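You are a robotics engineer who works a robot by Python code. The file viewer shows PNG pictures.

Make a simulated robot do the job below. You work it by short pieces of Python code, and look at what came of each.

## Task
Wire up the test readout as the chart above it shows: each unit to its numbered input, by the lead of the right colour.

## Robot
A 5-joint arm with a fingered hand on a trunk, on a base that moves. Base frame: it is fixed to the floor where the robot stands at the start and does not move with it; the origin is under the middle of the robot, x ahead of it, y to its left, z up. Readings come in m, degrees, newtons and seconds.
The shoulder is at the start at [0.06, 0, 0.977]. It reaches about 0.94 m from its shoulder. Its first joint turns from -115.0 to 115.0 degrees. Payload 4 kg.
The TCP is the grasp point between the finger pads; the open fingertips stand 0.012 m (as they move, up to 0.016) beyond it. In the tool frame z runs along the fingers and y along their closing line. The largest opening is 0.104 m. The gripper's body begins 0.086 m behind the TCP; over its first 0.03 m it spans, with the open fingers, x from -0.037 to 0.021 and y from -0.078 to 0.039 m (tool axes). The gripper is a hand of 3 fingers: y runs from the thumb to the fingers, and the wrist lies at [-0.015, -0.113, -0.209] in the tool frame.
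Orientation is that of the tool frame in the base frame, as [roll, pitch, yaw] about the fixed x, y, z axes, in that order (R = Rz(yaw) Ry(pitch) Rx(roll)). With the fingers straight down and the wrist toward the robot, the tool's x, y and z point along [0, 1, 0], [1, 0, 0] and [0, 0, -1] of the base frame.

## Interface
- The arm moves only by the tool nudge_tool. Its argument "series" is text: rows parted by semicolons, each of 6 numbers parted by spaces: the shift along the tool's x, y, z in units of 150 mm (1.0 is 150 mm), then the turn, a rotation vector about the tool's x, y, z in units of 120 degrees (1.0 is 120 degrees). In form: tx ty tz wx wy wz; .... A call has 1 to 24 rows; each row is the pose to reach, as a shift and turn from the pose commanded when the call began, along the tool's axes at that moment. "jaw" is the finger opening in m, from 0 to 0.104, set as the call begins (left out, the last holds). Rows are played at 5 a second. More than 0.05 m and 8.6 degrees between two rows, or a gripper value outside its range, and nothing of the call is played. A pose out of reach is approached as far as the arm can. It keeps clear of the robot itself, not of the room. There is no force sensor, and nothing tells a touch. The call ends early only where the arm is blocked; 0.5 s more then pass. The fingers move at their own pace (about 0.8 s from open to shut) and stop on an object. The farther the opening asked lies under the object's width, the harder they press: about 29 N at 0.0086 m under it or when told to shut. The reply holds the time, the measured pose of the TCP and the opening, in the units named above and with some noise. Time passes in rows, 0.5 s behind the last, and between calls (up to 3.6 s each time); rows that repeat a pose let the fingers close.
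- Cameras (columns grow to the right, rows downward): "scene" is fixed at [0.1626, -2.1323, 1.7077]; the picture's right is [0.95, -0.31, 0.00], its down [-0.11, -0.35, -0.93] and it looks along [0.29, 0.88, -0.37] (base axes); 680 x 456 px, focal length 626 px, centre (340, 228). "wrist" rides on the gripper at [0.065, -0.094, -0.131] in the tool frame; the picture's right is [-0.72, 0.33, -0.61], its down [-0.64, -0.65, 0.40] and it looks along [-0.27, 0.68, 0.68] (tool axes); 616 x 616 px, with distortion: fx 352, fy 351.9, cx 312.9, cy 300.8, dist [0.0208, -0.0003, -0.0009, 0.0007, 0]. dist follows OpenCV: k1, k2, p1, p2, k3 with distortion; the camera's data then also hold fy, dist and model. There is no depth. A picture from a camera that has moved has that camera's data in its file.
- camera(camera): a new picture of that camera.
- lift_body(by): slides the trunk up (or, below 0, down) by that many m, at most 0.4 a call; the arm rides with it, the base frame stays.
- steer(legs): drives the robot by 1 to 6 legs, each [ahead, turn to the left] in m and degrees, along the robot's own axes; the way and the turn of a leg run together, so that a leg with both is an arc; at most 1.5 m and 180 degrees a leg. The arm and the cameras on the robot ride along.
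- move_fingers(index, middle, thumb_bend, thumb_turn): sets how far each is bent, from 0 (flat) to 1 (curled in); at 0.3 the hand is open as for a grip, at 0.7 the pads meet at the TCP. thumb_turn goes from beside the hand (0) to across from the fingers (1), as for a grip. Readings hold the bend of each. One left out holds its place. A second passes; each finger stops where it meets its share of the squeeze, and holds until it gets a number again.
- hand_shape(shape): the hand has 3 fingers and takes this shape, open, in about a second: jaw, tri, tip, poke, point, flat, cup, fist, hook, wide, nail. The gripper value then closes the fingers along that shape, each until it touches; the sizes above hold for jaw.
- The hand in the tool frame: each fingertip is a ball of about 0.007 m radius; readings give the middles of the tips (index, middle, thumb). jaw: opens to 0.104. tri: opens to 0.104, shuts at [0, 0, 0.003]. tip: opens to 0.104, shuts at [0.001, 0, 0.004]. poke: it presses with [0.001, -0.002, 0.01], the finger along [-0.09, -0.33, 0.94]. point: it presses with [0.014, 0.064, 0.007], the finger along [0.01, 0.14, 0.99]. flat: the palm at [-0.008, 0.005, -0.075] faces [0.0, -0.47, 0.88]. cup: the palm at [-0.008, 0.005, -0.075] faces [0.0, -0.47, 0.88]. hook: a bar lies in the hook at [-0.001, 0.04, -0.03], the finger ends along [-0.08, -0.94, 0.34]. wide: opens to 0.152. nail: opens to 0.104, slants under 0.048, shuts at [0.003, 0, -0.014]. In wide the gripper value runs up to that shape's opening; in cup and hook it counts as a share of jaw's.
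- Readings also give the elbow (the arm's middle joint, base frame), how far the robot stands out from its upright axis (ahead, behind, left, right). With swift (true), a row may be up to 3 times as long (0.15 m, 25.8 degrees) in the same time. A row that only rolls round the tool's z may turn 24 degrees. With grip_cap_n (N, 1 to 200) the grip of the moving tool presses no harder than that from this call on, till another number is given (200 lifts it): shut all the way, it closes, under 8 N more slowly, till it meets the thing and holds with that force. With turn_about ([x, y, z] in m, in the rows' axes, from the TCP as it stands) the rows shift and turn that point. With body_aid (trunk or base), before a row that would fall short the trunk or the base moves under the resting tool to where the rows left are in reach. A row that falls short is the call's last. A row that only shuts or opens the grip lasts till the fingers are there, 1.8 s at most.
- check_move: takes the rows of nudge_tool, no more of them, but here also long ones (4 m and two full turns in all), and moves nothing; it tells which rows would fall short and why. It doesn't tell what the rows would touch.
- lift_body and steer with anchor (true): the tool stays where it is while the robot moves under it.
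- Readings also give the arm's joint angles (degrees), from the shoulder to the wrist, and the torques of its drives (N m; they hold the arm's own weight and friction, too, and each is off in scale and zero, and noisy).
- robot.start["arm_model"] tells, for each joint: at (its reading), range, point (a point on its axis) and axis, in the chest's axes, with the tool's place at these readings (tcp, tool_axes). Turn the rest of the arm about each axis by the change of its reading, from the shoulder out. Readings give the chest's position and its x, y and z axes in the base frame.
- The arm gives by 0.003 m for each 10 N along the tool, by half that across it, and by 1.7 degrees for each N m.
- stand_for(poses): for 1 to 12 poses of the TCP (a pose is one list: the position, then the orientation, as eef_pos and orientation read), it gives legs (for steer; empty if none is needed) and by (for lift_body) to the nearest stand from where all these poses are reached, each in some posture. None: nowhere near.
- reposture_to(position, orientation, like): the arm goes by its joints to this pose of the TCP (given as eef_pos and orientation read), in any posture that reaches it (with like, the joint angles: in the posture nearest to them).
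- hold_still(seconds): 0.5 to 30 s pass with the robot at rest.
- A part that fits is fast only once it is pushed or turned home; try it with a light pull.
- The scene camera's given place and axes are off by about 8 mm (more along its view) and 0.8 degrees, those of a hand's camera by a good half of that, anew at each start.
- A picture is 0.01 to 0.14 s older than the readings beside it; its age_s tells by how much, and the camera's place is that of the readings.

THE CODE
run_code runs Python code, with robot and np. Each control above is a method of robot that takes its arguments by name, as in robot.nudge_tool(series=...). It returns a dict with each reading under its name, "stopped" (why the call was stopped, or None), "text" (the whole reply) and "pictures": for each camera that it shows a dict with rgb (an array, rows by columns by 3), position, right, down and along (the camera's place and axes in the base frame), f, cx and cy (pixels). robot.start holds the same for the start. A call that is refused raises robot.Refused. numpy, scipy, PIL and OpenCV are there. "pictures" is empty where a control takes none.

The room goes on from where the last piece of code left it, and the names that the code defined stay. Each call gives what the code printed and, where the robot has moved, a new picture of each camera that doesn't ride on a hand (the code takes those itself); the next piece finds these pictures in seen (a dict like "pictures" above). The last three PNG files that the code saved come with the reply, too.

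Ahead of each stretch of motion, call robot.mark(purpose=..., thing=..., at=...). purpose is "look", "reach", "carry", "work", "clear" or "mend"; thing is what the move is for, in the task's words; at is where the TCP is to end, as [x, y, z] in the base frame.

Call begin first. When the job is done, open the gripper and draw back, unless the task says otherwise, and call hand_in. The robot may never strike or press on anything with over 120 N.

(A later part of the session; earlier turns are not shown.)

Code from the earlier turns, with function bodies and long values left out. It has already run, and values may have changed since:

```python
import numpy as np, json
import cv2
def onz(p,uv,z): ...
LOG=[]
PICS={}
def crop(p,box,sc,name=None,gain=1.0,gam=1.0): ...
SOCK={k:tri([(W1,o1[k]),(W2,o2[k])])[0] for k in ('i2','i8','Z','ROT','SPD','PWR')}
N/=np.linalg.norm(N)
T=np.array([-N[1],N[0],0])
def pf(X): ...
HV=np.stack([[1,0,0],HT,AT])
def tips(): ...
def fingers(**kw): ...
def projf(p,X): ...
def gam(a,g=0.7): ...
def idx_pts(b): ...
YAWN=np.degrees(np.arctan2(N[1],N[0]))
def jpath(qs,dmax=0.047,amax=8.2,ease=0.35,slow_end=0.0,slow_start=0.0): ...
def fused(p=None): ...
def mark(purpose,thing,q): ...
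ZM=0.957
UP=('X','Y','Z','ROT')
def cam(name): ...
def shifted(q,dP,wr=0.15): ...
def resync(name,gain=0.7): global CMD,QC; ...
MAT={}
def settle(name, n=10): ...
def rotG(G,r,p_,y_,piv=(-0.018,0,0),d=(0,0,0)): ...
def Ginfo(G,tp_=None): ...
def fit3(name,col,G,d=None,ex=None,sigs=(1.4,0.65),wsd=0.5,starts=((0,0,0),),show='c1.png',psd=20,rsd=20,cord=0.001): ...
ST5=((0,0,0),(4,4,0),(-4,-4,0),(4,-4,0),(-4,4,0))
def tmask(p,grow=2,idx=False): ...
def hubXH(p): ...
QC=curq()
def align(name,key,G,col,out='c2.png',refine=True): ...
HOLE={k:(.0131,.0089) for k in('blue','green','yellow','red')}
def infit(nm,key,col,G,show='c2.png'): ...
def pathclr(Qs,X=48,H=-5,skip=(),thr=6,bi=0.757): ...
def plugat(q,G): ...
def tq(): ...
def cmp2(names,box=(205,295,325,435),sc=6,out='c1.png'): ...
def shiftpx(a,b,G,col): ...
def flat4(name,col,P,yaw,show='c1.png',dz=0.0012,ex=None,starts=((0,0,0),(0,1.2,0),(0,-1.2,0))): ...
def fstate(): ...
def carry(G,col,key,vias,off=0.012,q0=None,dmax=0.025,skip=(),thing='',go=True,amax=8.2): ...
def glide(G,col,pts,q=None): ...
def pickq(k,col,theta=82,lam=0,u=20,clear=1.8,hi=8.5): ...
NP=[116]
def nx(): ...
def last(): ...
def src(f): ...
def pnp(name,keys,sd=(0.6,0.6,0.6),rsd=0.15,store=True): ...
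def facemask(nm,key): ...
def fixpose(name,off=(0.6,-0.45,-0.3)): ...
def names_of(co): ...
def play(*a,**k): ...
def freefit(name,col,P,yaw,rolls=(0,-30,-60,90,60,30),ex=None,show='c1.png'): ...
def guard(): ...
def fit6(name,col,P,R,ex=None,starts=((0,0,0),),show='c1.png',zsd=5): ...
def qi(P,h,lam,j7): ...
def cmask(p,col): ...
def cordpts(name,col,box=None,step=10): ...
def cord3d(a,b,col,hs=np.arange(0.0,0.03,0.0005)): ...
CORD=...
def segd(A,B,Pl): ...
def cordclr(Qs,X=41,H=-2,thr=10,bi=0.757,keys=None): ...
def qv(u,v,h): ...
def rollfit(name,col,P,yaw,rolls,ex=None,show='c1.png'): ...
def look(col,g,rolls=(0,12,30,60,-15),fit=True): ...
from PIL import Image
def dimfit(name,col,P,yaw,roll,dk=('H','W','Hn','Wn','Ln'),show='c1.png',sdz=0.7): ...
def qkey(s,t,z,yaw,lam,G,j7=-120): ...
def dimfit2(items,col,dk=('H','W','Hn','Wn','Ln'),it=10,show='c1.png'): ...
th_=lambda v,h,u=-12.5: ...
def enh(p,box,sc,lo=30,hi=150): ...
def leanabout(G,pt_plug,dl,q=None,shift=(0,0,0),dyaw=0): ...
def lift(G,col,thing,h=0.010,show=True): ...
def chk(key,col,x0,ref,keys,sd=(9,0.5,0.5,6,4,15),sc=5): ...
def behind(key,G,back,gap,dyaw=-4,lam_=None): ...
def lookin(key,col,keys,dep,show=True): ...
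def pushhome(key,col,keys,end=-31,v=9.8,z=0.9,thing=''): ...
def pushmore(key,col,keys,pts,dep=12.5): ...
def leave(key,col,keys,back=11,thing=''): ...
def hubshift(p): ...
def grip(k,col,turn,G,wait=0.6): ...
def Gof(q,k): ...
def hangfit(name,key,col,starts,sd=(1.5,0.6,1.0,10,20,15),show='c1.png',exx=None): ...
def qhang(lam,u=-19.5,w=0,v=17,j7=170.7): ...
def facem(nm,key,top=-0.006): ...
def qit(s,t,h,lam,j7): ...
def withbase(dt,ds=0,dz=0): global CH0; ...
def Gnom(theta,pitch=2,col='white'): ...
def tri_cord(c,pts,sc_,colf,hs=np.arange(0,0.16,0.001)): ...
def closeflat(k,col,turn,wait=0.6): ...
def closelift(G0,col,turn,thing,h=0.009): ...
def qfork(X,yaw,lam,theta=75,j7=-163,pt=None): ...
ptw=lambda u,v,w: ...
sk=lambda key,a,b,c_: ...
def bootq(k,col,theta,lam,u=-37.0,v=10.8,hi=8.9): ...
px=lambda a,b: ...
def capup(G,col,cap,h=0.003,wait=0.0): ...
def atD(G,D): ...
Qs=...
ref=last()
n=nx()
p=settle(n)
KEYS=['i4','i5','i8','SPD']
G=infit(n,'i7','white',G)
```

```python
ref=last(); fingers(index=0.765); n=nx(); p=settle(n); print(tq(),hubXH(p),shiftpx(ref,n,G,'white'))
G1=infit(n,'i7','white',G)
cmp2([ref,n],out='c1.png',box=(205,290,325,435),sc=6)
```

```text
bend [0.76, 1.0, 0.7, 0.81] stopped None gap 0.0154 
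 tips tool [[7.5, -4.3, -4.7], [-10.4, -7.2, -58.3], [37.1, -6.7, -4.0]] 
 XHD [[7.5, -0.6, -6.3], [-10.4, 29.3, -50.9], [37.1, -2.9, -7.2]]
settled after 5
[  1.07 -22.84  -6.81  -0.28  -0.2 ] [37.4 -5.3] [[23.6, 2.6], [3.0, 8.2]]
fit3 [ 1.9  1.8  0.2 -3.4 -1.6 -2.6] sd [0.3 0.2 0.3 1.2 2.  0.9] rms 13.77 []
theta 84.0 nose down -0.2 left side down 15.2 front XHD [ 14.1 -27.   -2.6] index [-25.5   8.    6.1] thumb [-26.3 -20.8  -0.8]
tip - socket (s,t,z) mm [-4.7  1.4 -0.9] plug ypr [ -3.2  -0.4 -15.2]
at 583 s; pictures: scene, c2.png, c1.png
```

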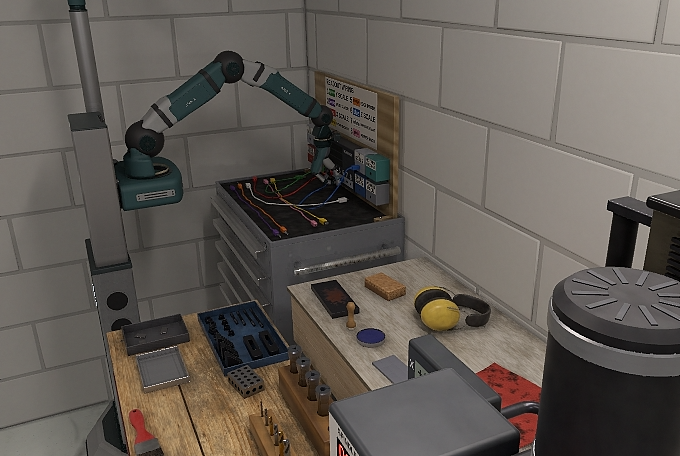

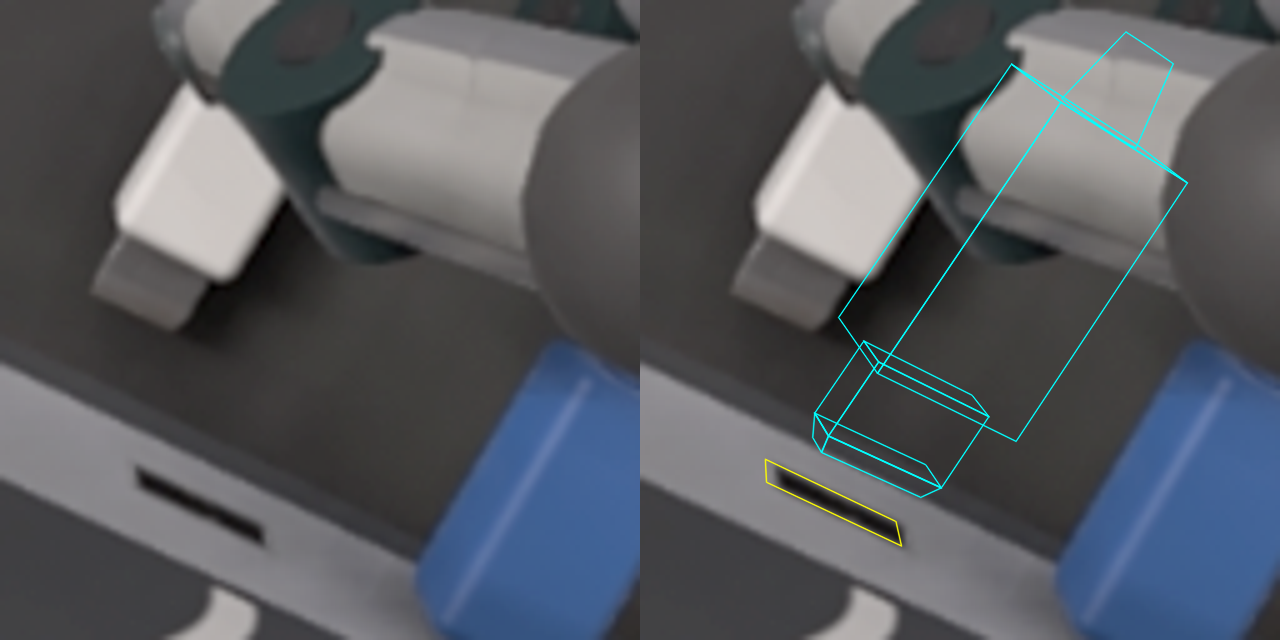

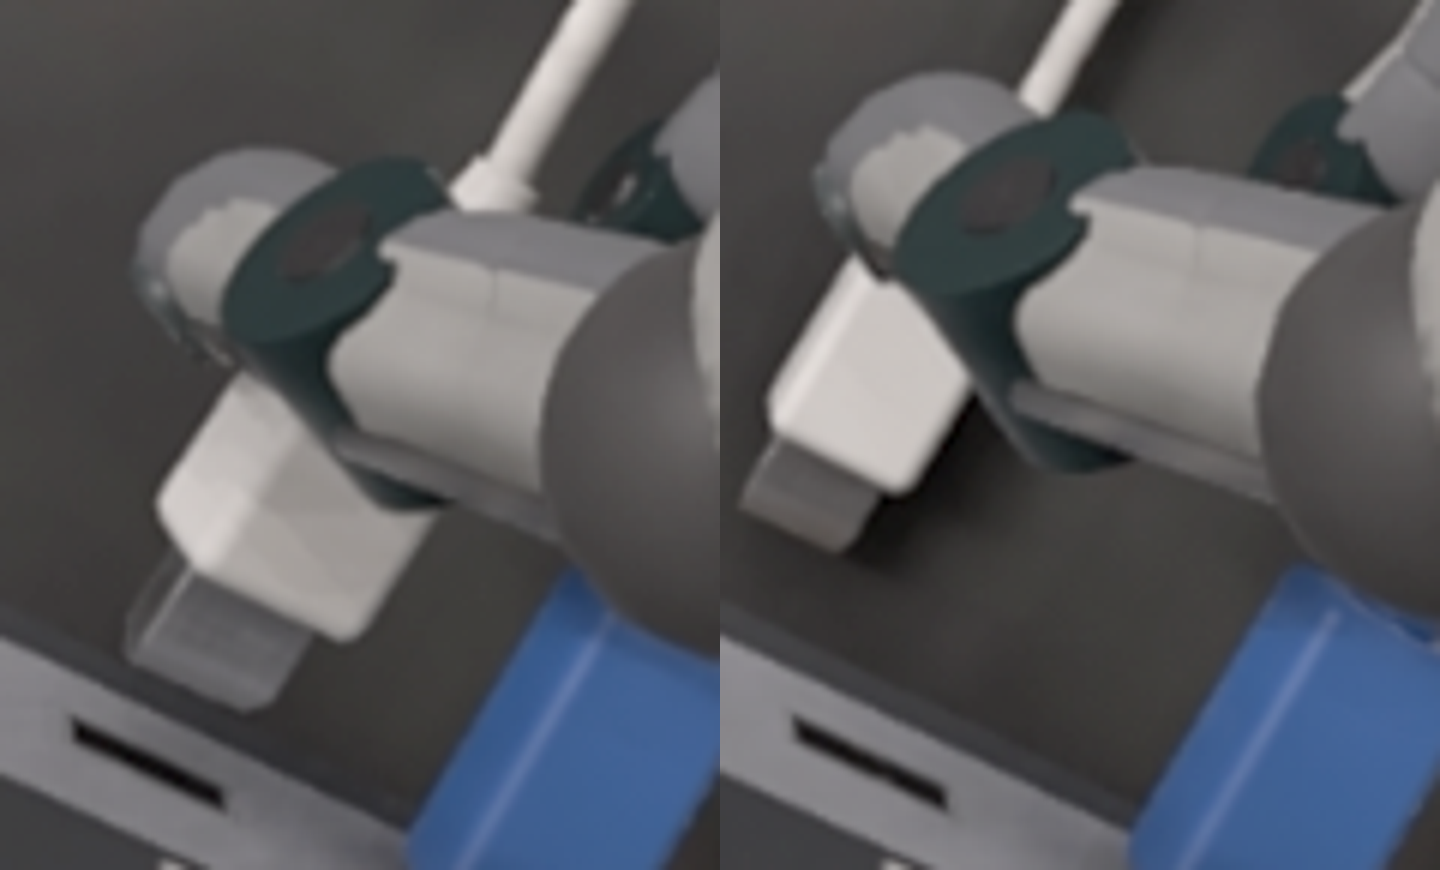

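```python
n=last(); c=cam(n); P_=onz(c,(217,358),ZM+0.012) if True else None
print(pf(np.array(P_).ravel()))
```

```text
[-0.0094 -0.2306  0.9719]
at 583 s; pictures: none, as the robot has not moved
```

```python
P_=np.array(onz(c,(224,367),ZM+0.012)).ravel(); P_[2]=ZM+0.0072
G_,m=flat4(n,'white',P_,YAWN+0,show='c1.png'); MAT['whiteR']=m
Image.fromarray(gam(PICS[n]['rgb'],0.7)).save('c2.png')
```

```text
flat [-0.0067 -0.224 ] yaw 0.6 moved [-0.1  0.1] 0.6 rms 14.7
theta 80.2 nose down 0.2 left side down 0.0 front XHD [ 18.1 -34.   59.3] index [-31.4  16.1  65.5] thumb [-34.1 -13.5  66.4]
at 583 s; pictures: c1.png, c2.png
```

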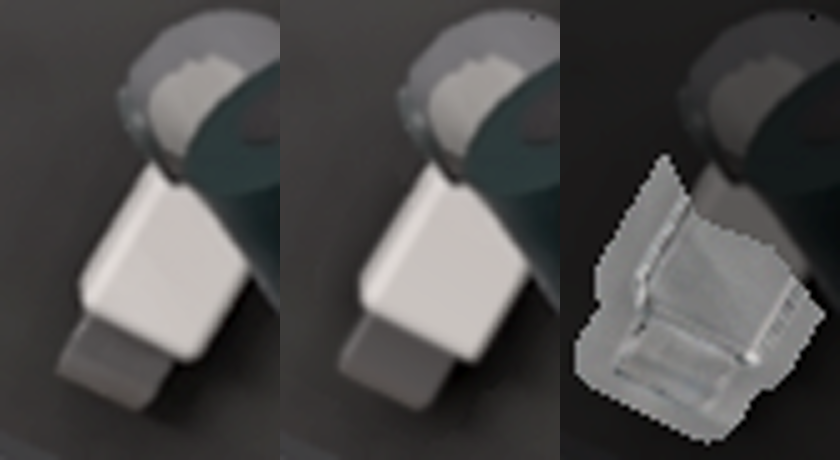

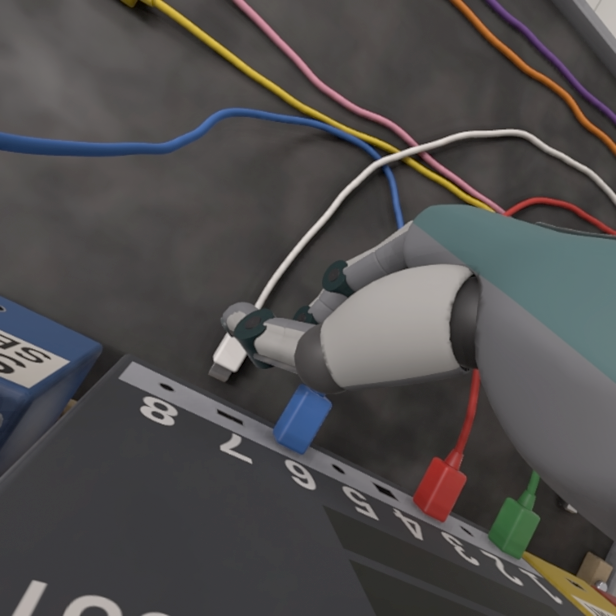

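```python
resync(last())
qg=pickq('whiteR','white',79,1.0,22.5,1.8,8.8); print(qg.round(1)); Ginfo(Gof(qg,'whiteR'))
q1=shifted(qg,-0.012*T-0.008*N+[0,0,0.05]); q2=shifted(qg,-0.010*T-0.004*N+[0,0,0.022]); q3=shifted(qg,[0,0,0.012])
Qs=jpath([QC,q1,q2,q3],dmax=0.02); print(len(Qs),pathclr(Qs,40,-7,thr=4),cordclr(Qs,40,-7,thr=4))
Q2=jpath([q3,qg],dmax=0.005); print(pathclr(Q2,40,-7,thr=4),cordclr(Q2,40,-7,thr=4))
```

```text
[  -0.    56.1   76.2   46.7 -169.4]
theta 79.0 nose down 1.0 left side down -0.0 front XHD [ 17.3 -26.5  -3.4] index [-23.6  14.6   2.5] thumb [-27.  -14.9   3.4]
5 [(-4.3, 'mid2', 'boot i6', 2)] [(-10.0, 'mid3', 'blue i6', 3), (-4.7, 'mid2', 'blue i6', 2)]
[(0.4, 'th1', 'whiteR', 3), (1.5, 'idx1', 'whiteR', 2), (2.0, 'idx1', 'mat', 3), (2.5, 'th1', 'mat', 3), (3.1, 'idx2', 'mat', 3)] [(-4.6, 'mid3', 'blue i6', 3), (-4.1, 'palmM', 'blue i6', 3)]
at 583 s; pictures: none, as the robot has not moved
```

```python
for a,b in ((0.022,0.022),(0.028,0.028),(0.03,0.024)):
    q1=shifted(qg,-a*T-0.008*N+[0,0,0.052]); q2=shifted(qg,-b*T-0.004*N+[0,0,0.020]); q3=shifted(qg,[0,0,0.0125])
    Qs=jpath([QC,q1,q2,q3],dmax=0.006); print(len(Qs),pathclr(Qs,40,-7,thr=4),cordclr(Qs,40,-7,thr=4))
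```

```text
15 [(1.9, 'idx1', 'whiteR', 12)] [(-10.8, 'mid3', 'blue i6', 12), (2.2, 'mid2', 'blue i6', 6)]
17 [(1.2, 'idx1', 'whiteR', 14)] [(-10.4, 'mid3', 'blue i6', 14)]
17 [(1.7, 'idx1', 'whiteR', 14)] [(-10.8, 'mid3', 'blue i6', 14)]
at 583 s; pictures: none, as the robot has not moved
```

```python
q1=shifted(qg,-0.024*T-0.008*N+[0,0,0.052]); q2=shifted(qg,-0.022*T-0.004*N+[0,0,0.022]); q3=shifted(qg,[0,0,0.0135])
mark('mend','white lead, right plug',qg)
play(jpath([QC,q1],dmax=0.015),cap=200); fingers(index=0.757,thumb_bend=0.702,thumb_turn=0.675)
play(jpath([QC,q2,q3],dmax=0.012)); print(tq(),fstate()); n=nx(); p=settle(n); G0,MAT['whiteR']=flat4(n,'white',*MAT['whiteR'],show='c1.png'); print(hubXH(p))
Image.fromarray(gam(p['rgb'],0.7)).save('c2.png')
```

```text
t 584.1 rows 3 stopped None | err mm [-0.2 -1.   0.3] deg [0.02 0.09 0.42] | q [   2.4   49.5   79.1   50.4 -171.3] gap 0.0157
bend [0.75, 1.0, 0.72, 0.75] stopped None gap 0.0201 
 tips tool [[5.1, -4.0, -3.4], [-10.4, -7.2, -58.3], [39.4, -8.8, -2.0]] 
 XHD [[5.1, -1.1, -5.1], [-10.4, 29.3, -50.9], [39.4, -5.8, -6.9]]
t 587.0 rows 6 stopped None | err mm [-0.2 -0.8  0. ] deg [ 0.    0.04 -0.01] | q [   0.    54.7   76.4   48.  -169.4] gap 0.0201
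[  0.08 -22.7   -6.53  -0.31  -0.22] ([0.75, 1.0, 0.72, 0.76], [[5.1, -1.1, -5.1], [40.1, -6.0, -7.5]])
settled after 10
flat [-0.0068 -0.224 ] yaw 1.5 moved [-0.1 -0.1] 0.9 rms 13.0
theta 78.0 nose down 0.9 left side down 0.0 front XHD [ 17.1 -26.2  10.1] index [-22.2  16.9  14.9] thumb [-24.8 -18.3  17.2]
[40.1 -6.3]
at 587 s; pictures: scene, c1.png, c2.png
```

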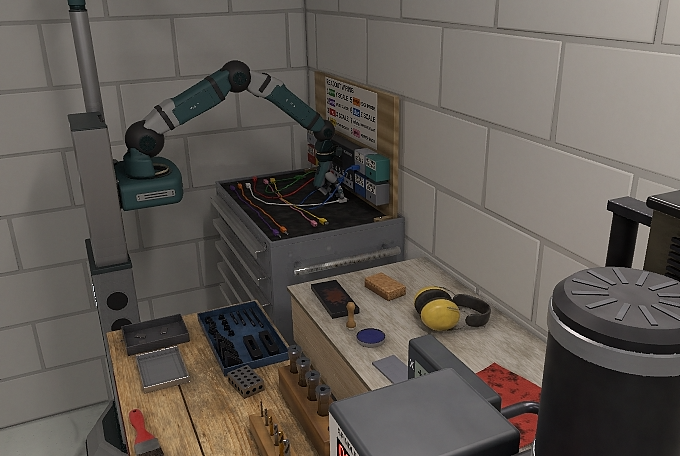

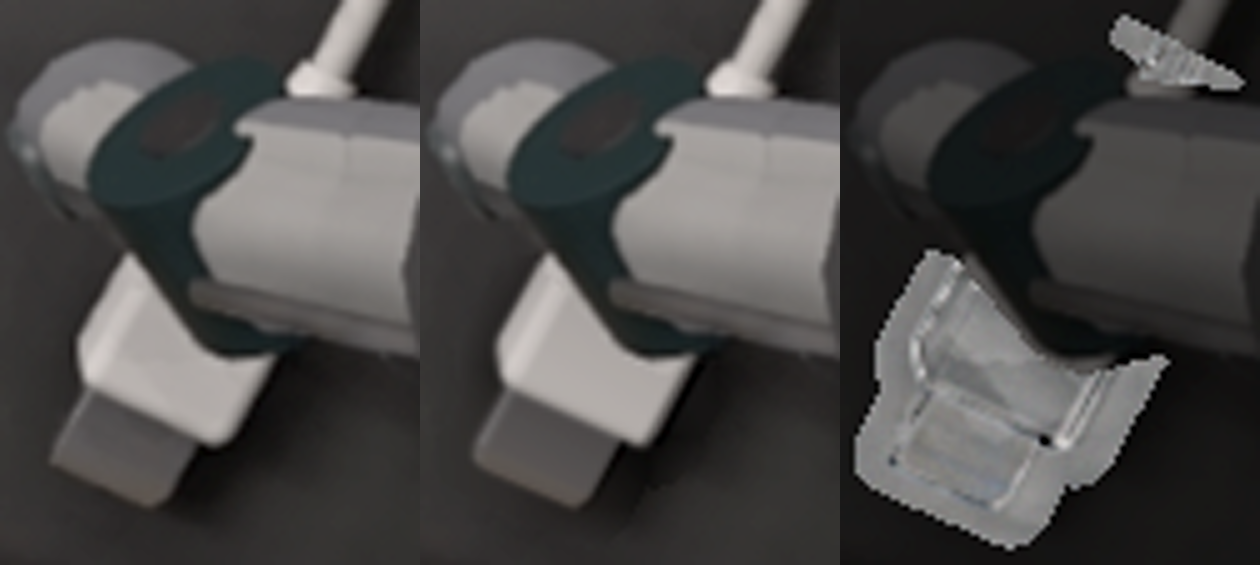

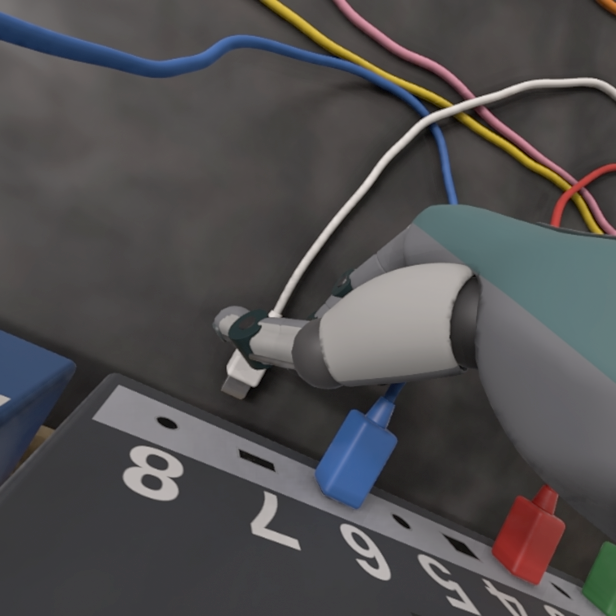

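```python
resync(last())
qg=pickq('whiteR','white',78,1.0,22.0,1.8,8.7)
play(jpath([QC,qg],dmax=0.005),cap=9); print(tq(),fstate()); n=nx(); p=settle(n); G0,MAT['whiteR']=flat4(n,'white',*MAT['whiteR'],show='c1.png'); print(hubXH(p))
```

```text
t 588.2 rows 4 stopped None | err mm [0.2 0.8 0.4] deg [ 0.01 -0.01  0.03] | q [   0.    56.2   76.    46.8 -169.3] gap 0.0201
[  0.73 -23.5   -6.59  -0.23  -0.2 ] ([0.75, 1.0, 0.72, 0.76], [[5.1, -1.1, -5.1], [40.1, -6.0, -7.5]])
settled after 3
flat [-0.0065 -0.2237] yaw 0.9 moved [0.3 0.3] -0.5 rms 12.0
theta 78.6 nose down 1.0 left side down 0.0 front XHD [ 17.7 -26.2  -3.5] index [-22.1  17.3   1.2] thumb [-24.4 -17.9   3.6]
[40. -6.]
at 588 s; pictures: scene, c1.png
```

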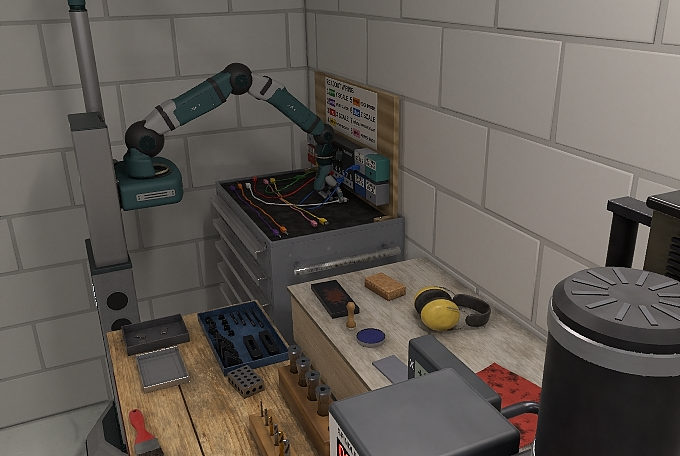

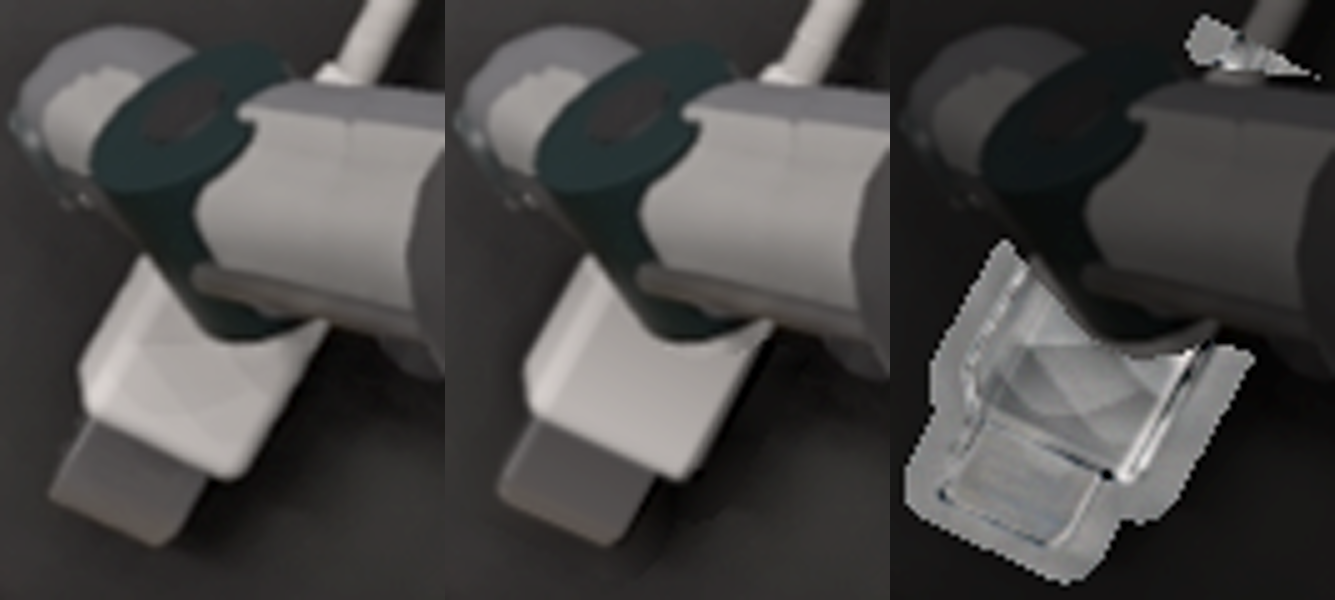

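```python
def fitD(n,col,G,D,show=None,psd=3,rsd=5,ex=None): return fit3(n,col,atD(G,D),starts=ST5[:3],show=show,psd=psd,rsd=rsd,wsd=0.1,ex=ex)
ref=last(); fingers(thumb_turn=0.80); print(tq())
Qs=[shifted(QC,v) for v in ([0,0,0.002],-0.001*N+[0,0,0.005],-0.005*N-0.004*T+[0,0,0.008],-0.010*N-0.010*T+[0,0,0.010])]
mark('carry','white lead, right plug',Qs[-1]); play(Qs); print(fstate()); n=nx(); p=settle(n); print('hub',hubXH(p),tq())
G=fitD(n,'white',rotG(G0,0,0,-3,d=(0,1.5,0)),-3.3,show='c2.png'); cmp2([ref,n],box=(195,290,345,435),sc=4)
```

```text
bend [0.75, 1.0, 0.7, 0.82] stopped None gap 0.013 
 tips tool [[5.0, -3.5, -2.4], [-10.5, -6.7, -56.9], [31.5, -11.6, 1.5]] 
 XHD [[5.0, -1.4, -4.0], [-10.5, 28.9, -49.5], [31.5, -10.2, -5.8]]
[  0.66 -21.71  -5.33  -0.18  -0.21]
t 590.8 rows 4 stopped None | err mm [-0.1  0.5 -0.2] deg [ 0.02 -0.01  0.08] | q [   0.9   53.6   79.3   46.1 -170.3] gap 0.013
([0.75, 1.0, 0.71, 0.81], [[5.0, -1.7, -6.0], [31.8, -7.0, -4.9]])
hub [32.3 -6.5] [  1.11 -22.54  -6.98  -0.23  -0.18]
fit3 [ 1.4  3.2 -0.   2.4 -0.2 -0.2] sd [0.1 0.  0.1 0.4 0.6 0.2] rms 12.23 [(np.float64(12.23), [1.9, 0.1, -0.2]), (np.float64(12.23), [2.4, -0.2, -0.2])]
theta 81.7 nose down 0.7 left side down -2.3 front XHD [ 13.8 -27.   -3.3] index [-23.8  12.4   1.9] thumb [-22.5 -14.9   1.9]
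at 591 s; pictures: scene, c2.png, c1.png
```

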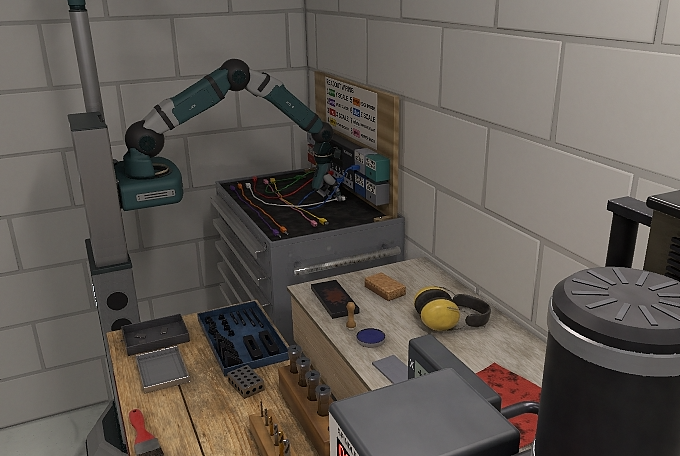

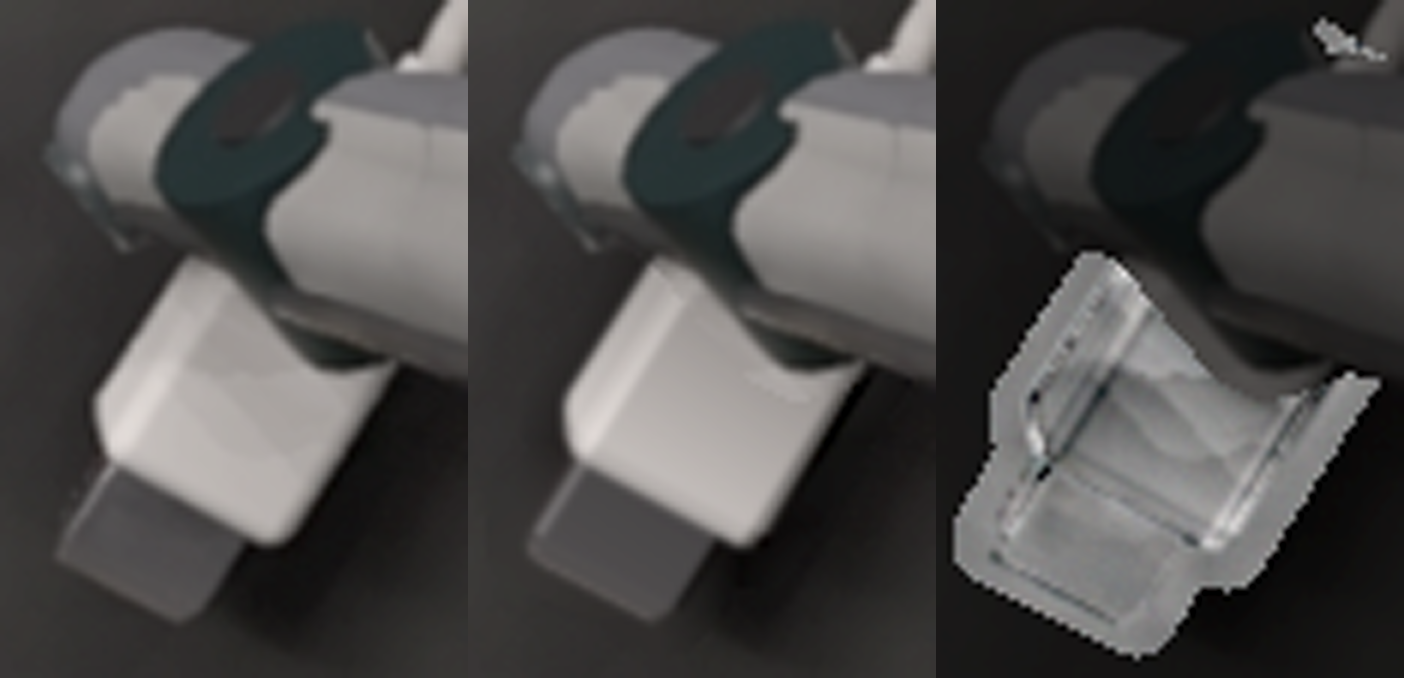

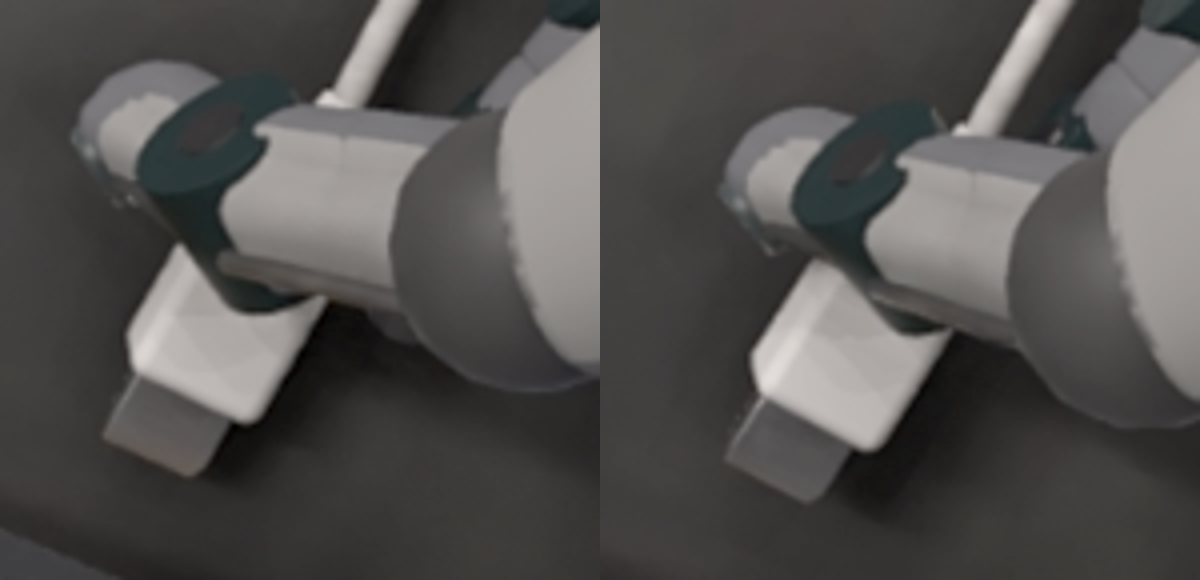

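```python
resync(last()); print(plugat(QC,G))
Qs=carry(G,'white','i7',[(-.024,-.247,.986,-1),(-.028,-.248,1.018,-1),(-.023,-.232,1.030,-1)],off=0.004,dmax=0.012,skip=('whiteR',),go=False); print(cordclr(Qs,33,-8,thr=5))
mark('carry','white lead, right plug',Qs[-1]); play(Qs); print(fstate())
ref=last(); n=nx(); p=settle(n); pnp(n,KEYS); print(tq(),hubXH(p),shiftpx(ref,n,G,'white'))
def infitD(nm,key,col,G,D,show='c2.png'):
    c=cam(nm); ex=tmask(PICS[nm],1); S=SOCK[key]; lo=-.024 if key not in UP else -.104
    Q=np.array([S+a*T+[0,0,b] for a,b in((-.04,lo),(.04,lo),(.04,.06),(-.04,.06))]); M=np.zeros((616,616),np.uint8); cv2.fillPoly(M,[np.round(projf(c,Q)).astype(np.int32)],1)
    Gx=fit3(nm,col,atD(G,D),ex=ex|M,starts=ST5[:1],show=None,wsd=0.1,psd=4,rsd=5); e=align(nm,key,Gx,col,show); return Gx,e
G,e=infitD(n,'i7','white',G,-3.3)
cmp2([ref,n],out='c1.png',box=(205,290,325,435),sc=6)
```

```text
(array([-0.0156, -0.2304,  0.9766]), array([-2.2, -0.2,  2.4]))
(-0.024, -0.247, 0.986, -1) [   2.5   51.5   81.8   45.6 -170.8] [ 2.3 -0.4 -2.2]
(-0.028, -0.248, 1.018, -1) [   2.6   47.6   83.3   48.  -170.8] [ 2.3 -0.4 -2.3]
(-0.023, -0.232, 1.03, -1) [   1.1   47.    81.9   50.2 -170.8] [ 2.3 -0.2 -0.9]
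i7 [   0.1   48.6   79.    51.7 -170.8] [ 2.3 -0.  -0.9]
9 []
[(-3.7, 'mid3', 'blue i6', 0)]
t 593.1 rows 9 stopped None | err mm [-0.3 -0.4 -1. ] deg [ 0.04 -0.05  0.16] | q [   0.1   48.5   79.1   51.6 -170.9] gap 0.013
([0.75, 1.0, 0.71, 0.81], [[5.0, -1.7, -6.0], [31.8, -7.0, -4.9]])
pnp [-0.27 -0.41  0.52 -0.05 -0.03 -0.1 ] res px [-0.09  0.07  0.11 -0.08  0.01  0.04 -0.03 -0.05]
[  1.19 -23.09  -6.71  -0.38  -0.23] [32.3 -6.5] [[-0.0, -0.1], [0.1, 0.2]]
fit3 [-0.   0.1 -0.  -0.3  0.4 -0.1] sd [0.1 0.1 0.1 0.4 1.  0.3] rms 13.36 []
theta 81.8 nose down 1.2 left side down -2.0 front XHD [ 13.7 -27.   -3.1] index [-23.8  12.3   2. ] thumb [-22.4 -15.    1.8]
tip - socket (s,t,z) mm [-4.  -0.1 -0.6] plug ypr [-0.9  0.4  2. ]
at 593 s; pictures: scene, c2.png, c1.png
```

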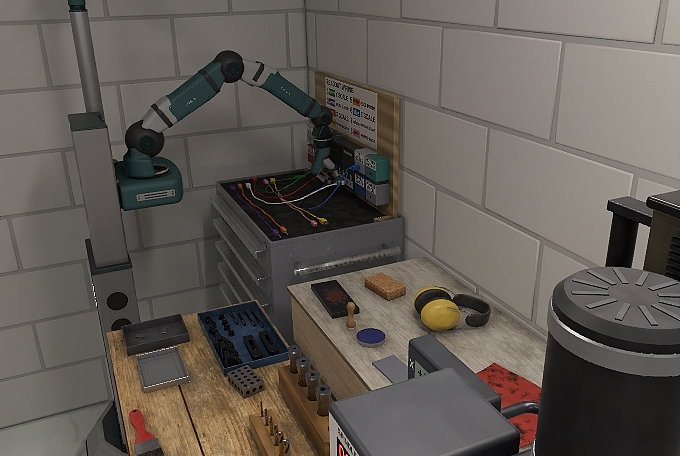

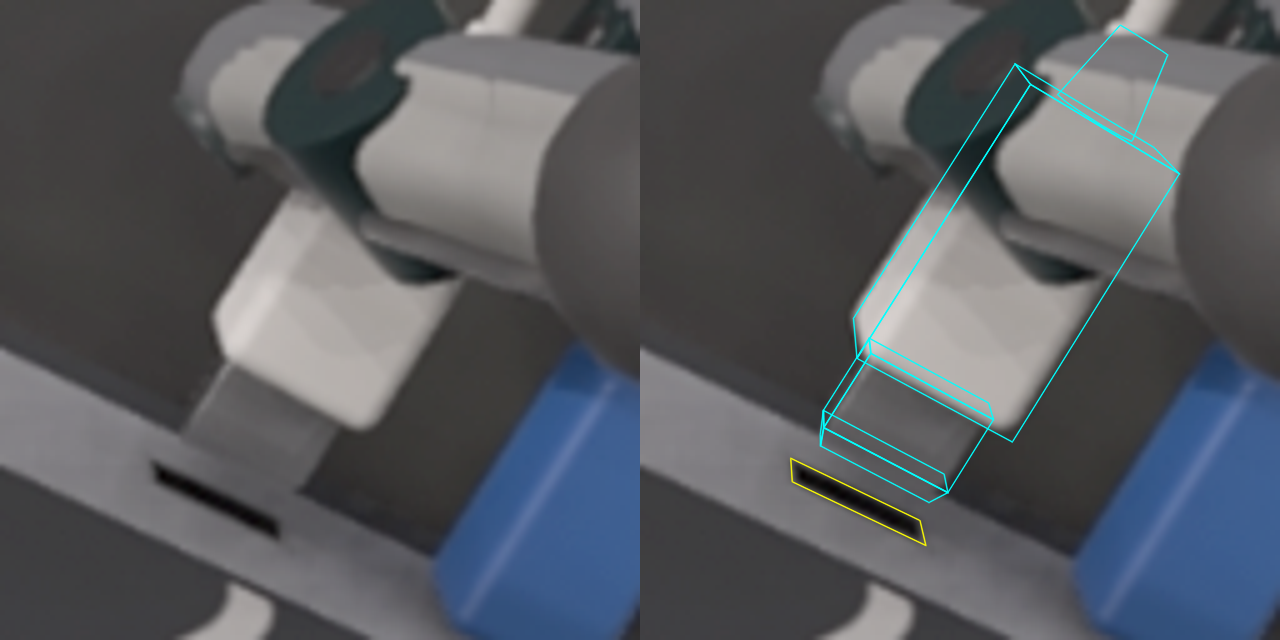

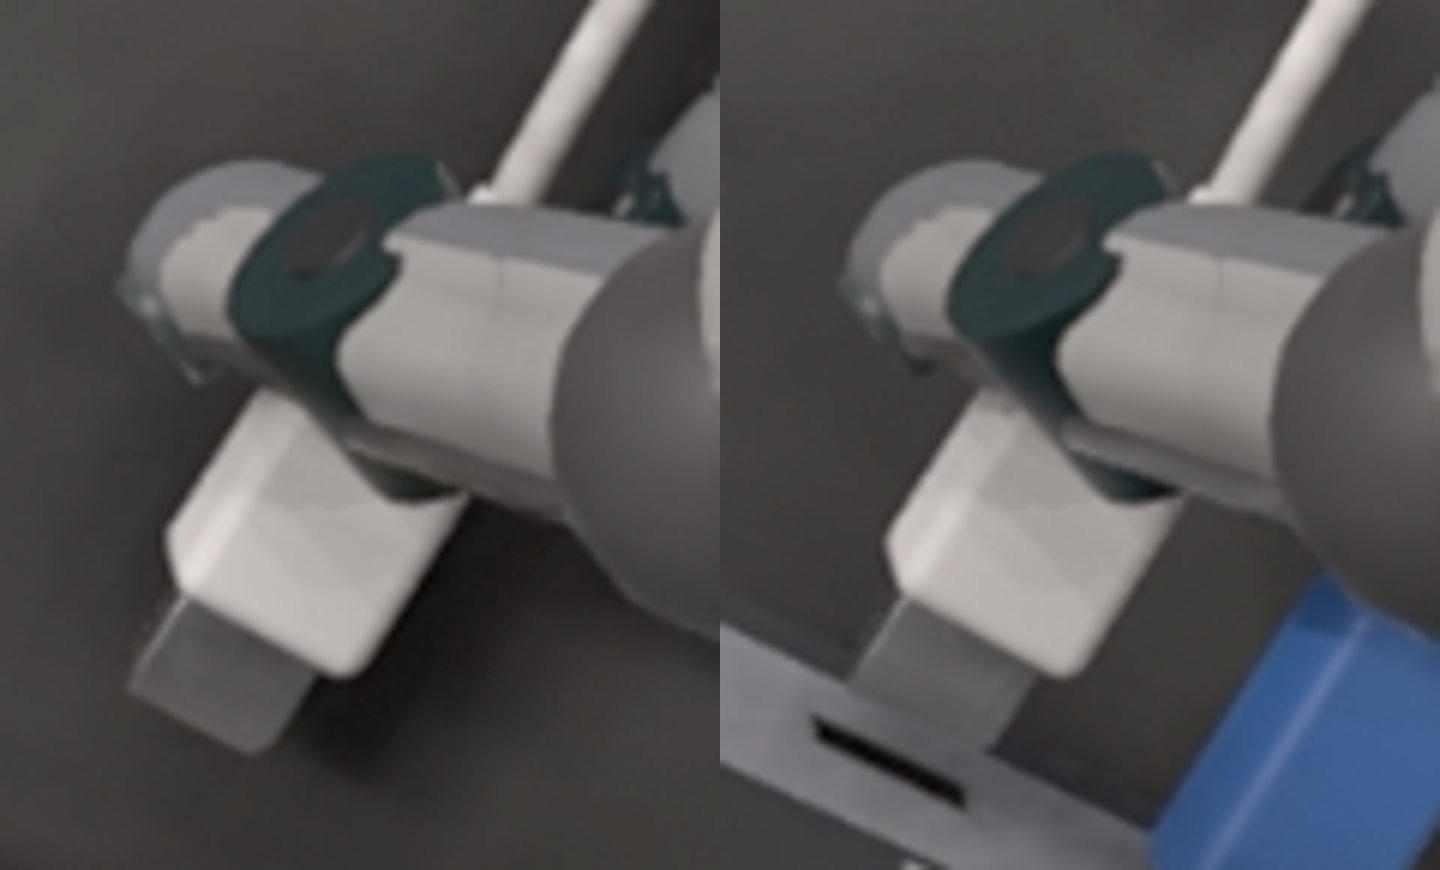

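```python
resync(last()); ref=last()
Qs=glide(G,'white',[(2,0.1,0.6),(3.6,0.1,0.6),(4.8,0.1,0.6),(5.7,0.1,0.6),(6.5,0.1,0.6)])
mark('work','white lead, right plug into input 7',Qs[-1]); play(Qs)
n=nx(); p=settle(n); pnp(n,KEYS); print(tq(),hubXH(p),fstate(),shiftpx(ref,n,G,'white'))
G1,e=infitD(n,'i7','white',G,-3.2)
cmp2([ref,n],out='c1.png',box=(205,290,325,435),sc=6)
```

```text
t 594.3 rows 5 stopped None | err mm [-1.   0.6  0.6] deg [ 0.04 -0.    0.12] | q [   0.    49.3   77.4   52.5 -170.8] gap 0.0129
settled after 2
pnp [-0.3  -0.35 -0.15  0.01  0.01 -0.04] res px [-0.11 -0.    0.17  0.   -0.09 -0.01  0.02 -0.01]
[  0.66 -23.1   -7.95  -0.7   -0.22] [32.1 -6.3] ([0.75, 1.0, 0.71, 0.81], [[5.0, -1.7, -6.0], [31.8, -5.9, -5.5]]) [[-0.8, 0.4], [-0.8, -0.6]]
fit3 [-0.8 -0.3 -0.  -0.1  1.5 -0.7] sd [0.1 0.1 0.1 0.5 1.2 0.3] rms 14.85 []
theta 82.4 nose down 2.7 left side down -1.9 front XHD [ 14.3 -26.3  -2.7] index [-23.3  12.6   1.8] thumb [-22.6 -14.6   2.2]
tip - socket (s,t,z) mm [ 0.6 -0.  -0.2] plug ypr [-1.5  1.9  2. ]
at 594 s; pictures: scene, c2.png, c1.png
```

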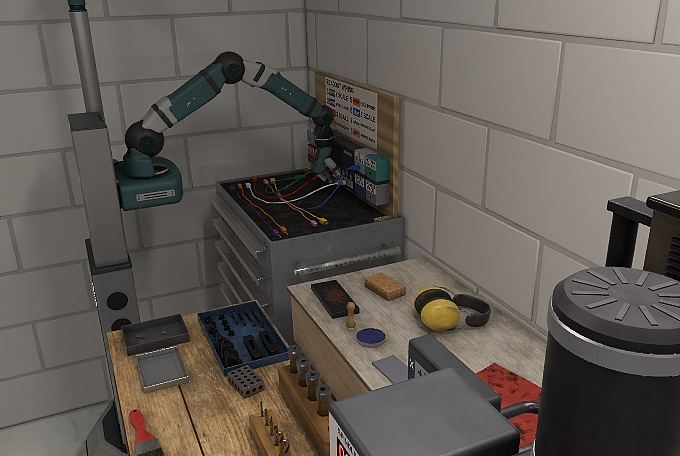

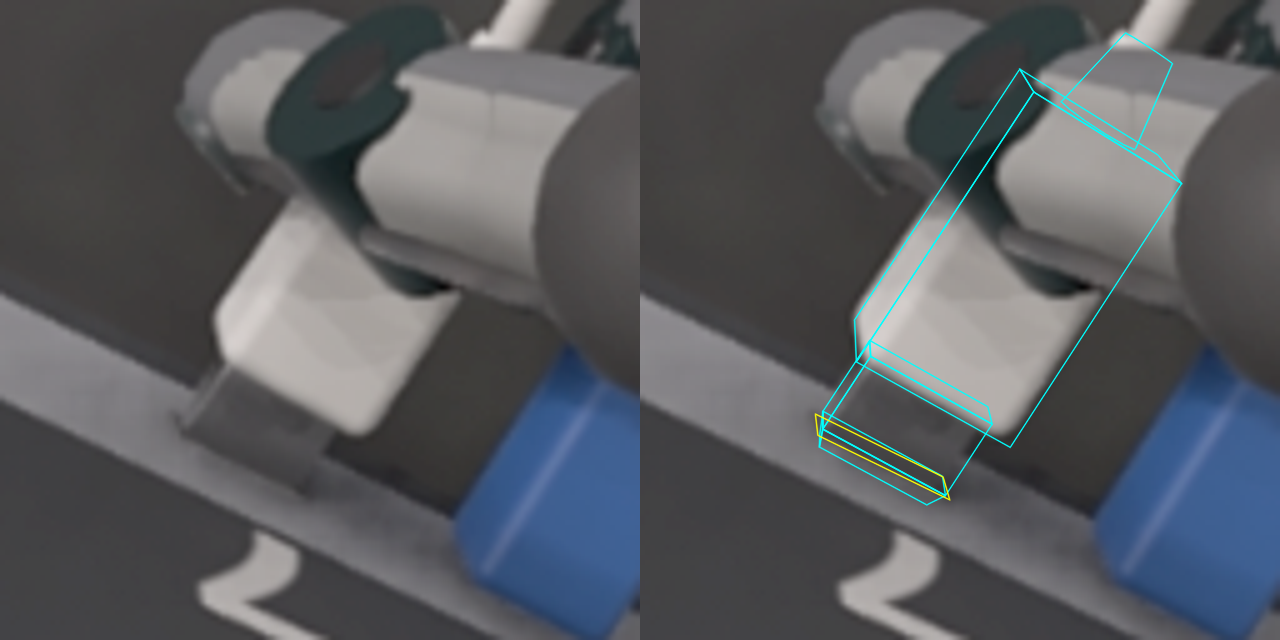

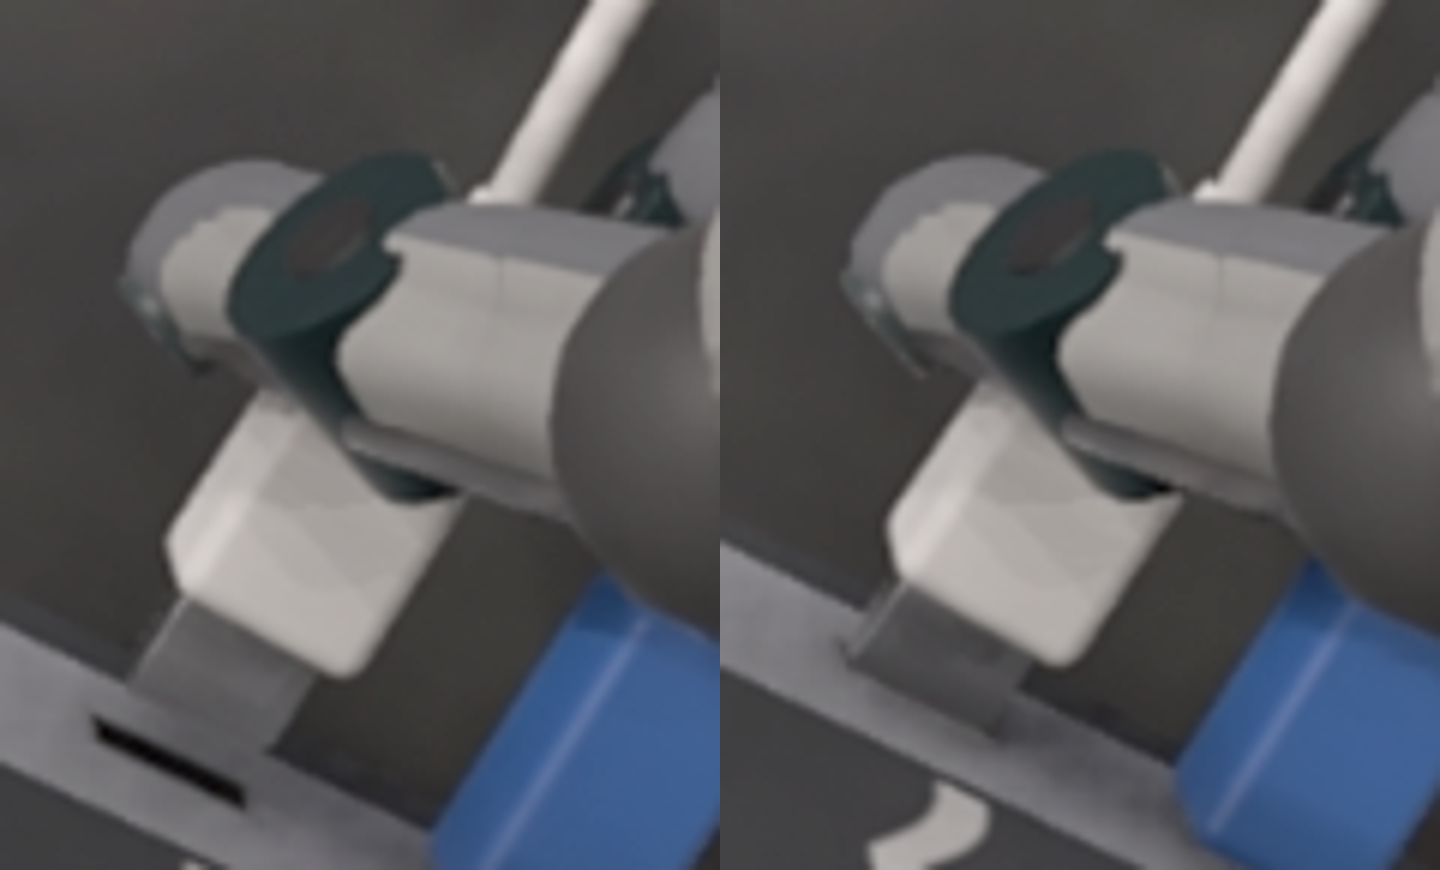

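```python
n=last(); c=cam(n); S=SOCK['i7']; u0=projf(c,S)[0]; print(u0)
def zoomsock(nm,key,col,half=26,sc=14,lo=40,hi=150):
    c=cam(nm); S=SOCK[key]; u0=np.round(projf(c,S)[0]).astype(int); box=(u0[0]-half,u0[1]-half,u0[0]+half,u0[1]+half)
    im=np.clip((PICS[nm]['rgb'].astype(float)-lo)/(hi-lo),0,1)*255; im=np.array(Image.fromarray(im.astype(np.uint8)).crop(box).resize((2*half*sc,)*2,Image.BICUBIC))
    w,h=HOLE[col]; rect=S+np.array([[-1,-1],[1,-1],[1,1],[-1,1]])*[w/2,h/2]@np.array([T,[0,0,1]])
    for u in projf(c,rect): cv2.circle(im,tuple(np.round((u-box[:2]+0.5)*sc).astype(int)),2,(255,255,0),-1)
    return im
Image.fromarray(np.hstack([zoomsock('w%d'%(NP[0]-1),'i7','white',lo=10,hi=120),zoomsock(n,'i7','white',lo=10,hi=120)])).save('c1.png')
```

```text
[237.9645 404.8471]
at 594 s; pictures: c1.png
```

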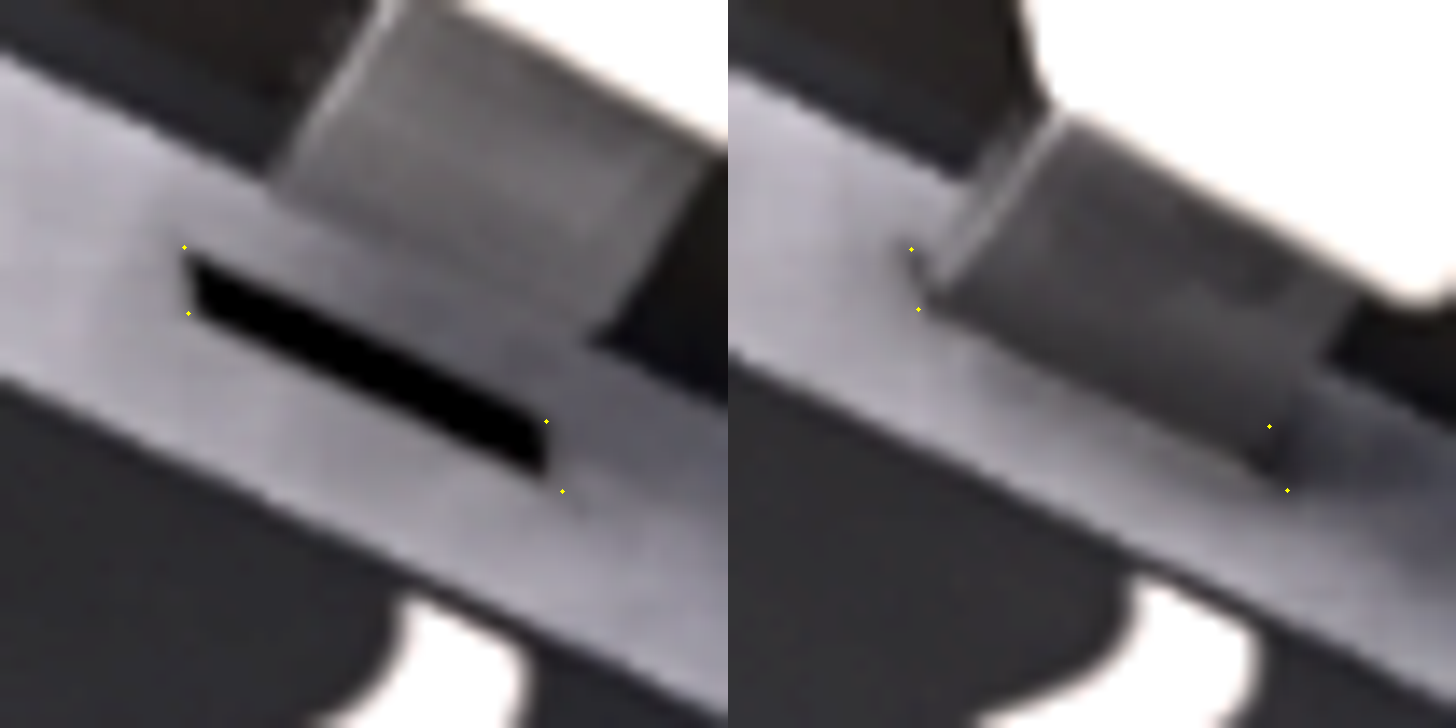

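```python
ref=last()
Qs=glide(G,'white',[(-0.3,-0.2,-0.4),(0,-0.3,-0.9),(0.6,-0.3,-1.0),(1.2,-0.3,-1.0)]); play(Qs)
n=nx(); p=settle(n); pnp(n,KEYS); print(tq(),hubXH(p),fstate(),shiftpx(ref,n,G1,'white'))
G2,e=infitD(n,'i7','white',G1,-3.0)
Image.fromarray(np.hstack([zoomsock(ref,'i7','white',lo=10,hi=120),zoomsock(n,'i7','white',lo=10,hi=120)])).save('c1.png')
```

```text
t 595.3 rows 4 stopped None | err mm [-1.   0.2  0.2] deg [ 0.04 -0.    0.14] | q [   0.1   49.6   77.1   52.5 -170.9] gap 0.0129
settled after 2
pnp [-0.44 -0.4  -0.15  0.03  0.01 -0.05] res px [-0.05  0.06  0.08 -0.07 -0.05  0.    0.02 -0.01]
[  1.43 -23.9   -8.1   -1.07  -0.29] [32.1 -6.2] ([0.75, 1.0, 0.71, 0.81], [[5.0, -1.7, -6.0], [31.8, -5.9, -5.5]]) [[0.2, -0.6], [-0.2, 0.7]]
fit3 [-0.2  0.2 -0.   0.8 -1.6  1.3] sd [0.1 0.1 0.1 0.4 1.3 0.3] rms 15.13 []
theta 81.2 nose down 1.1 left side down -2.8 front XHD [ 13.8 -26.   -3.5] index [-22.7  12.5   1.5] thumb [-22.6 -14.6   2.2]
tip - socket (s,t,z) mm [ 1.3 -0.1 -0.7] plug ypr [-0.3  0.3  2.9]
at 595 s; pictures: scene, c2.png, c1.png
```

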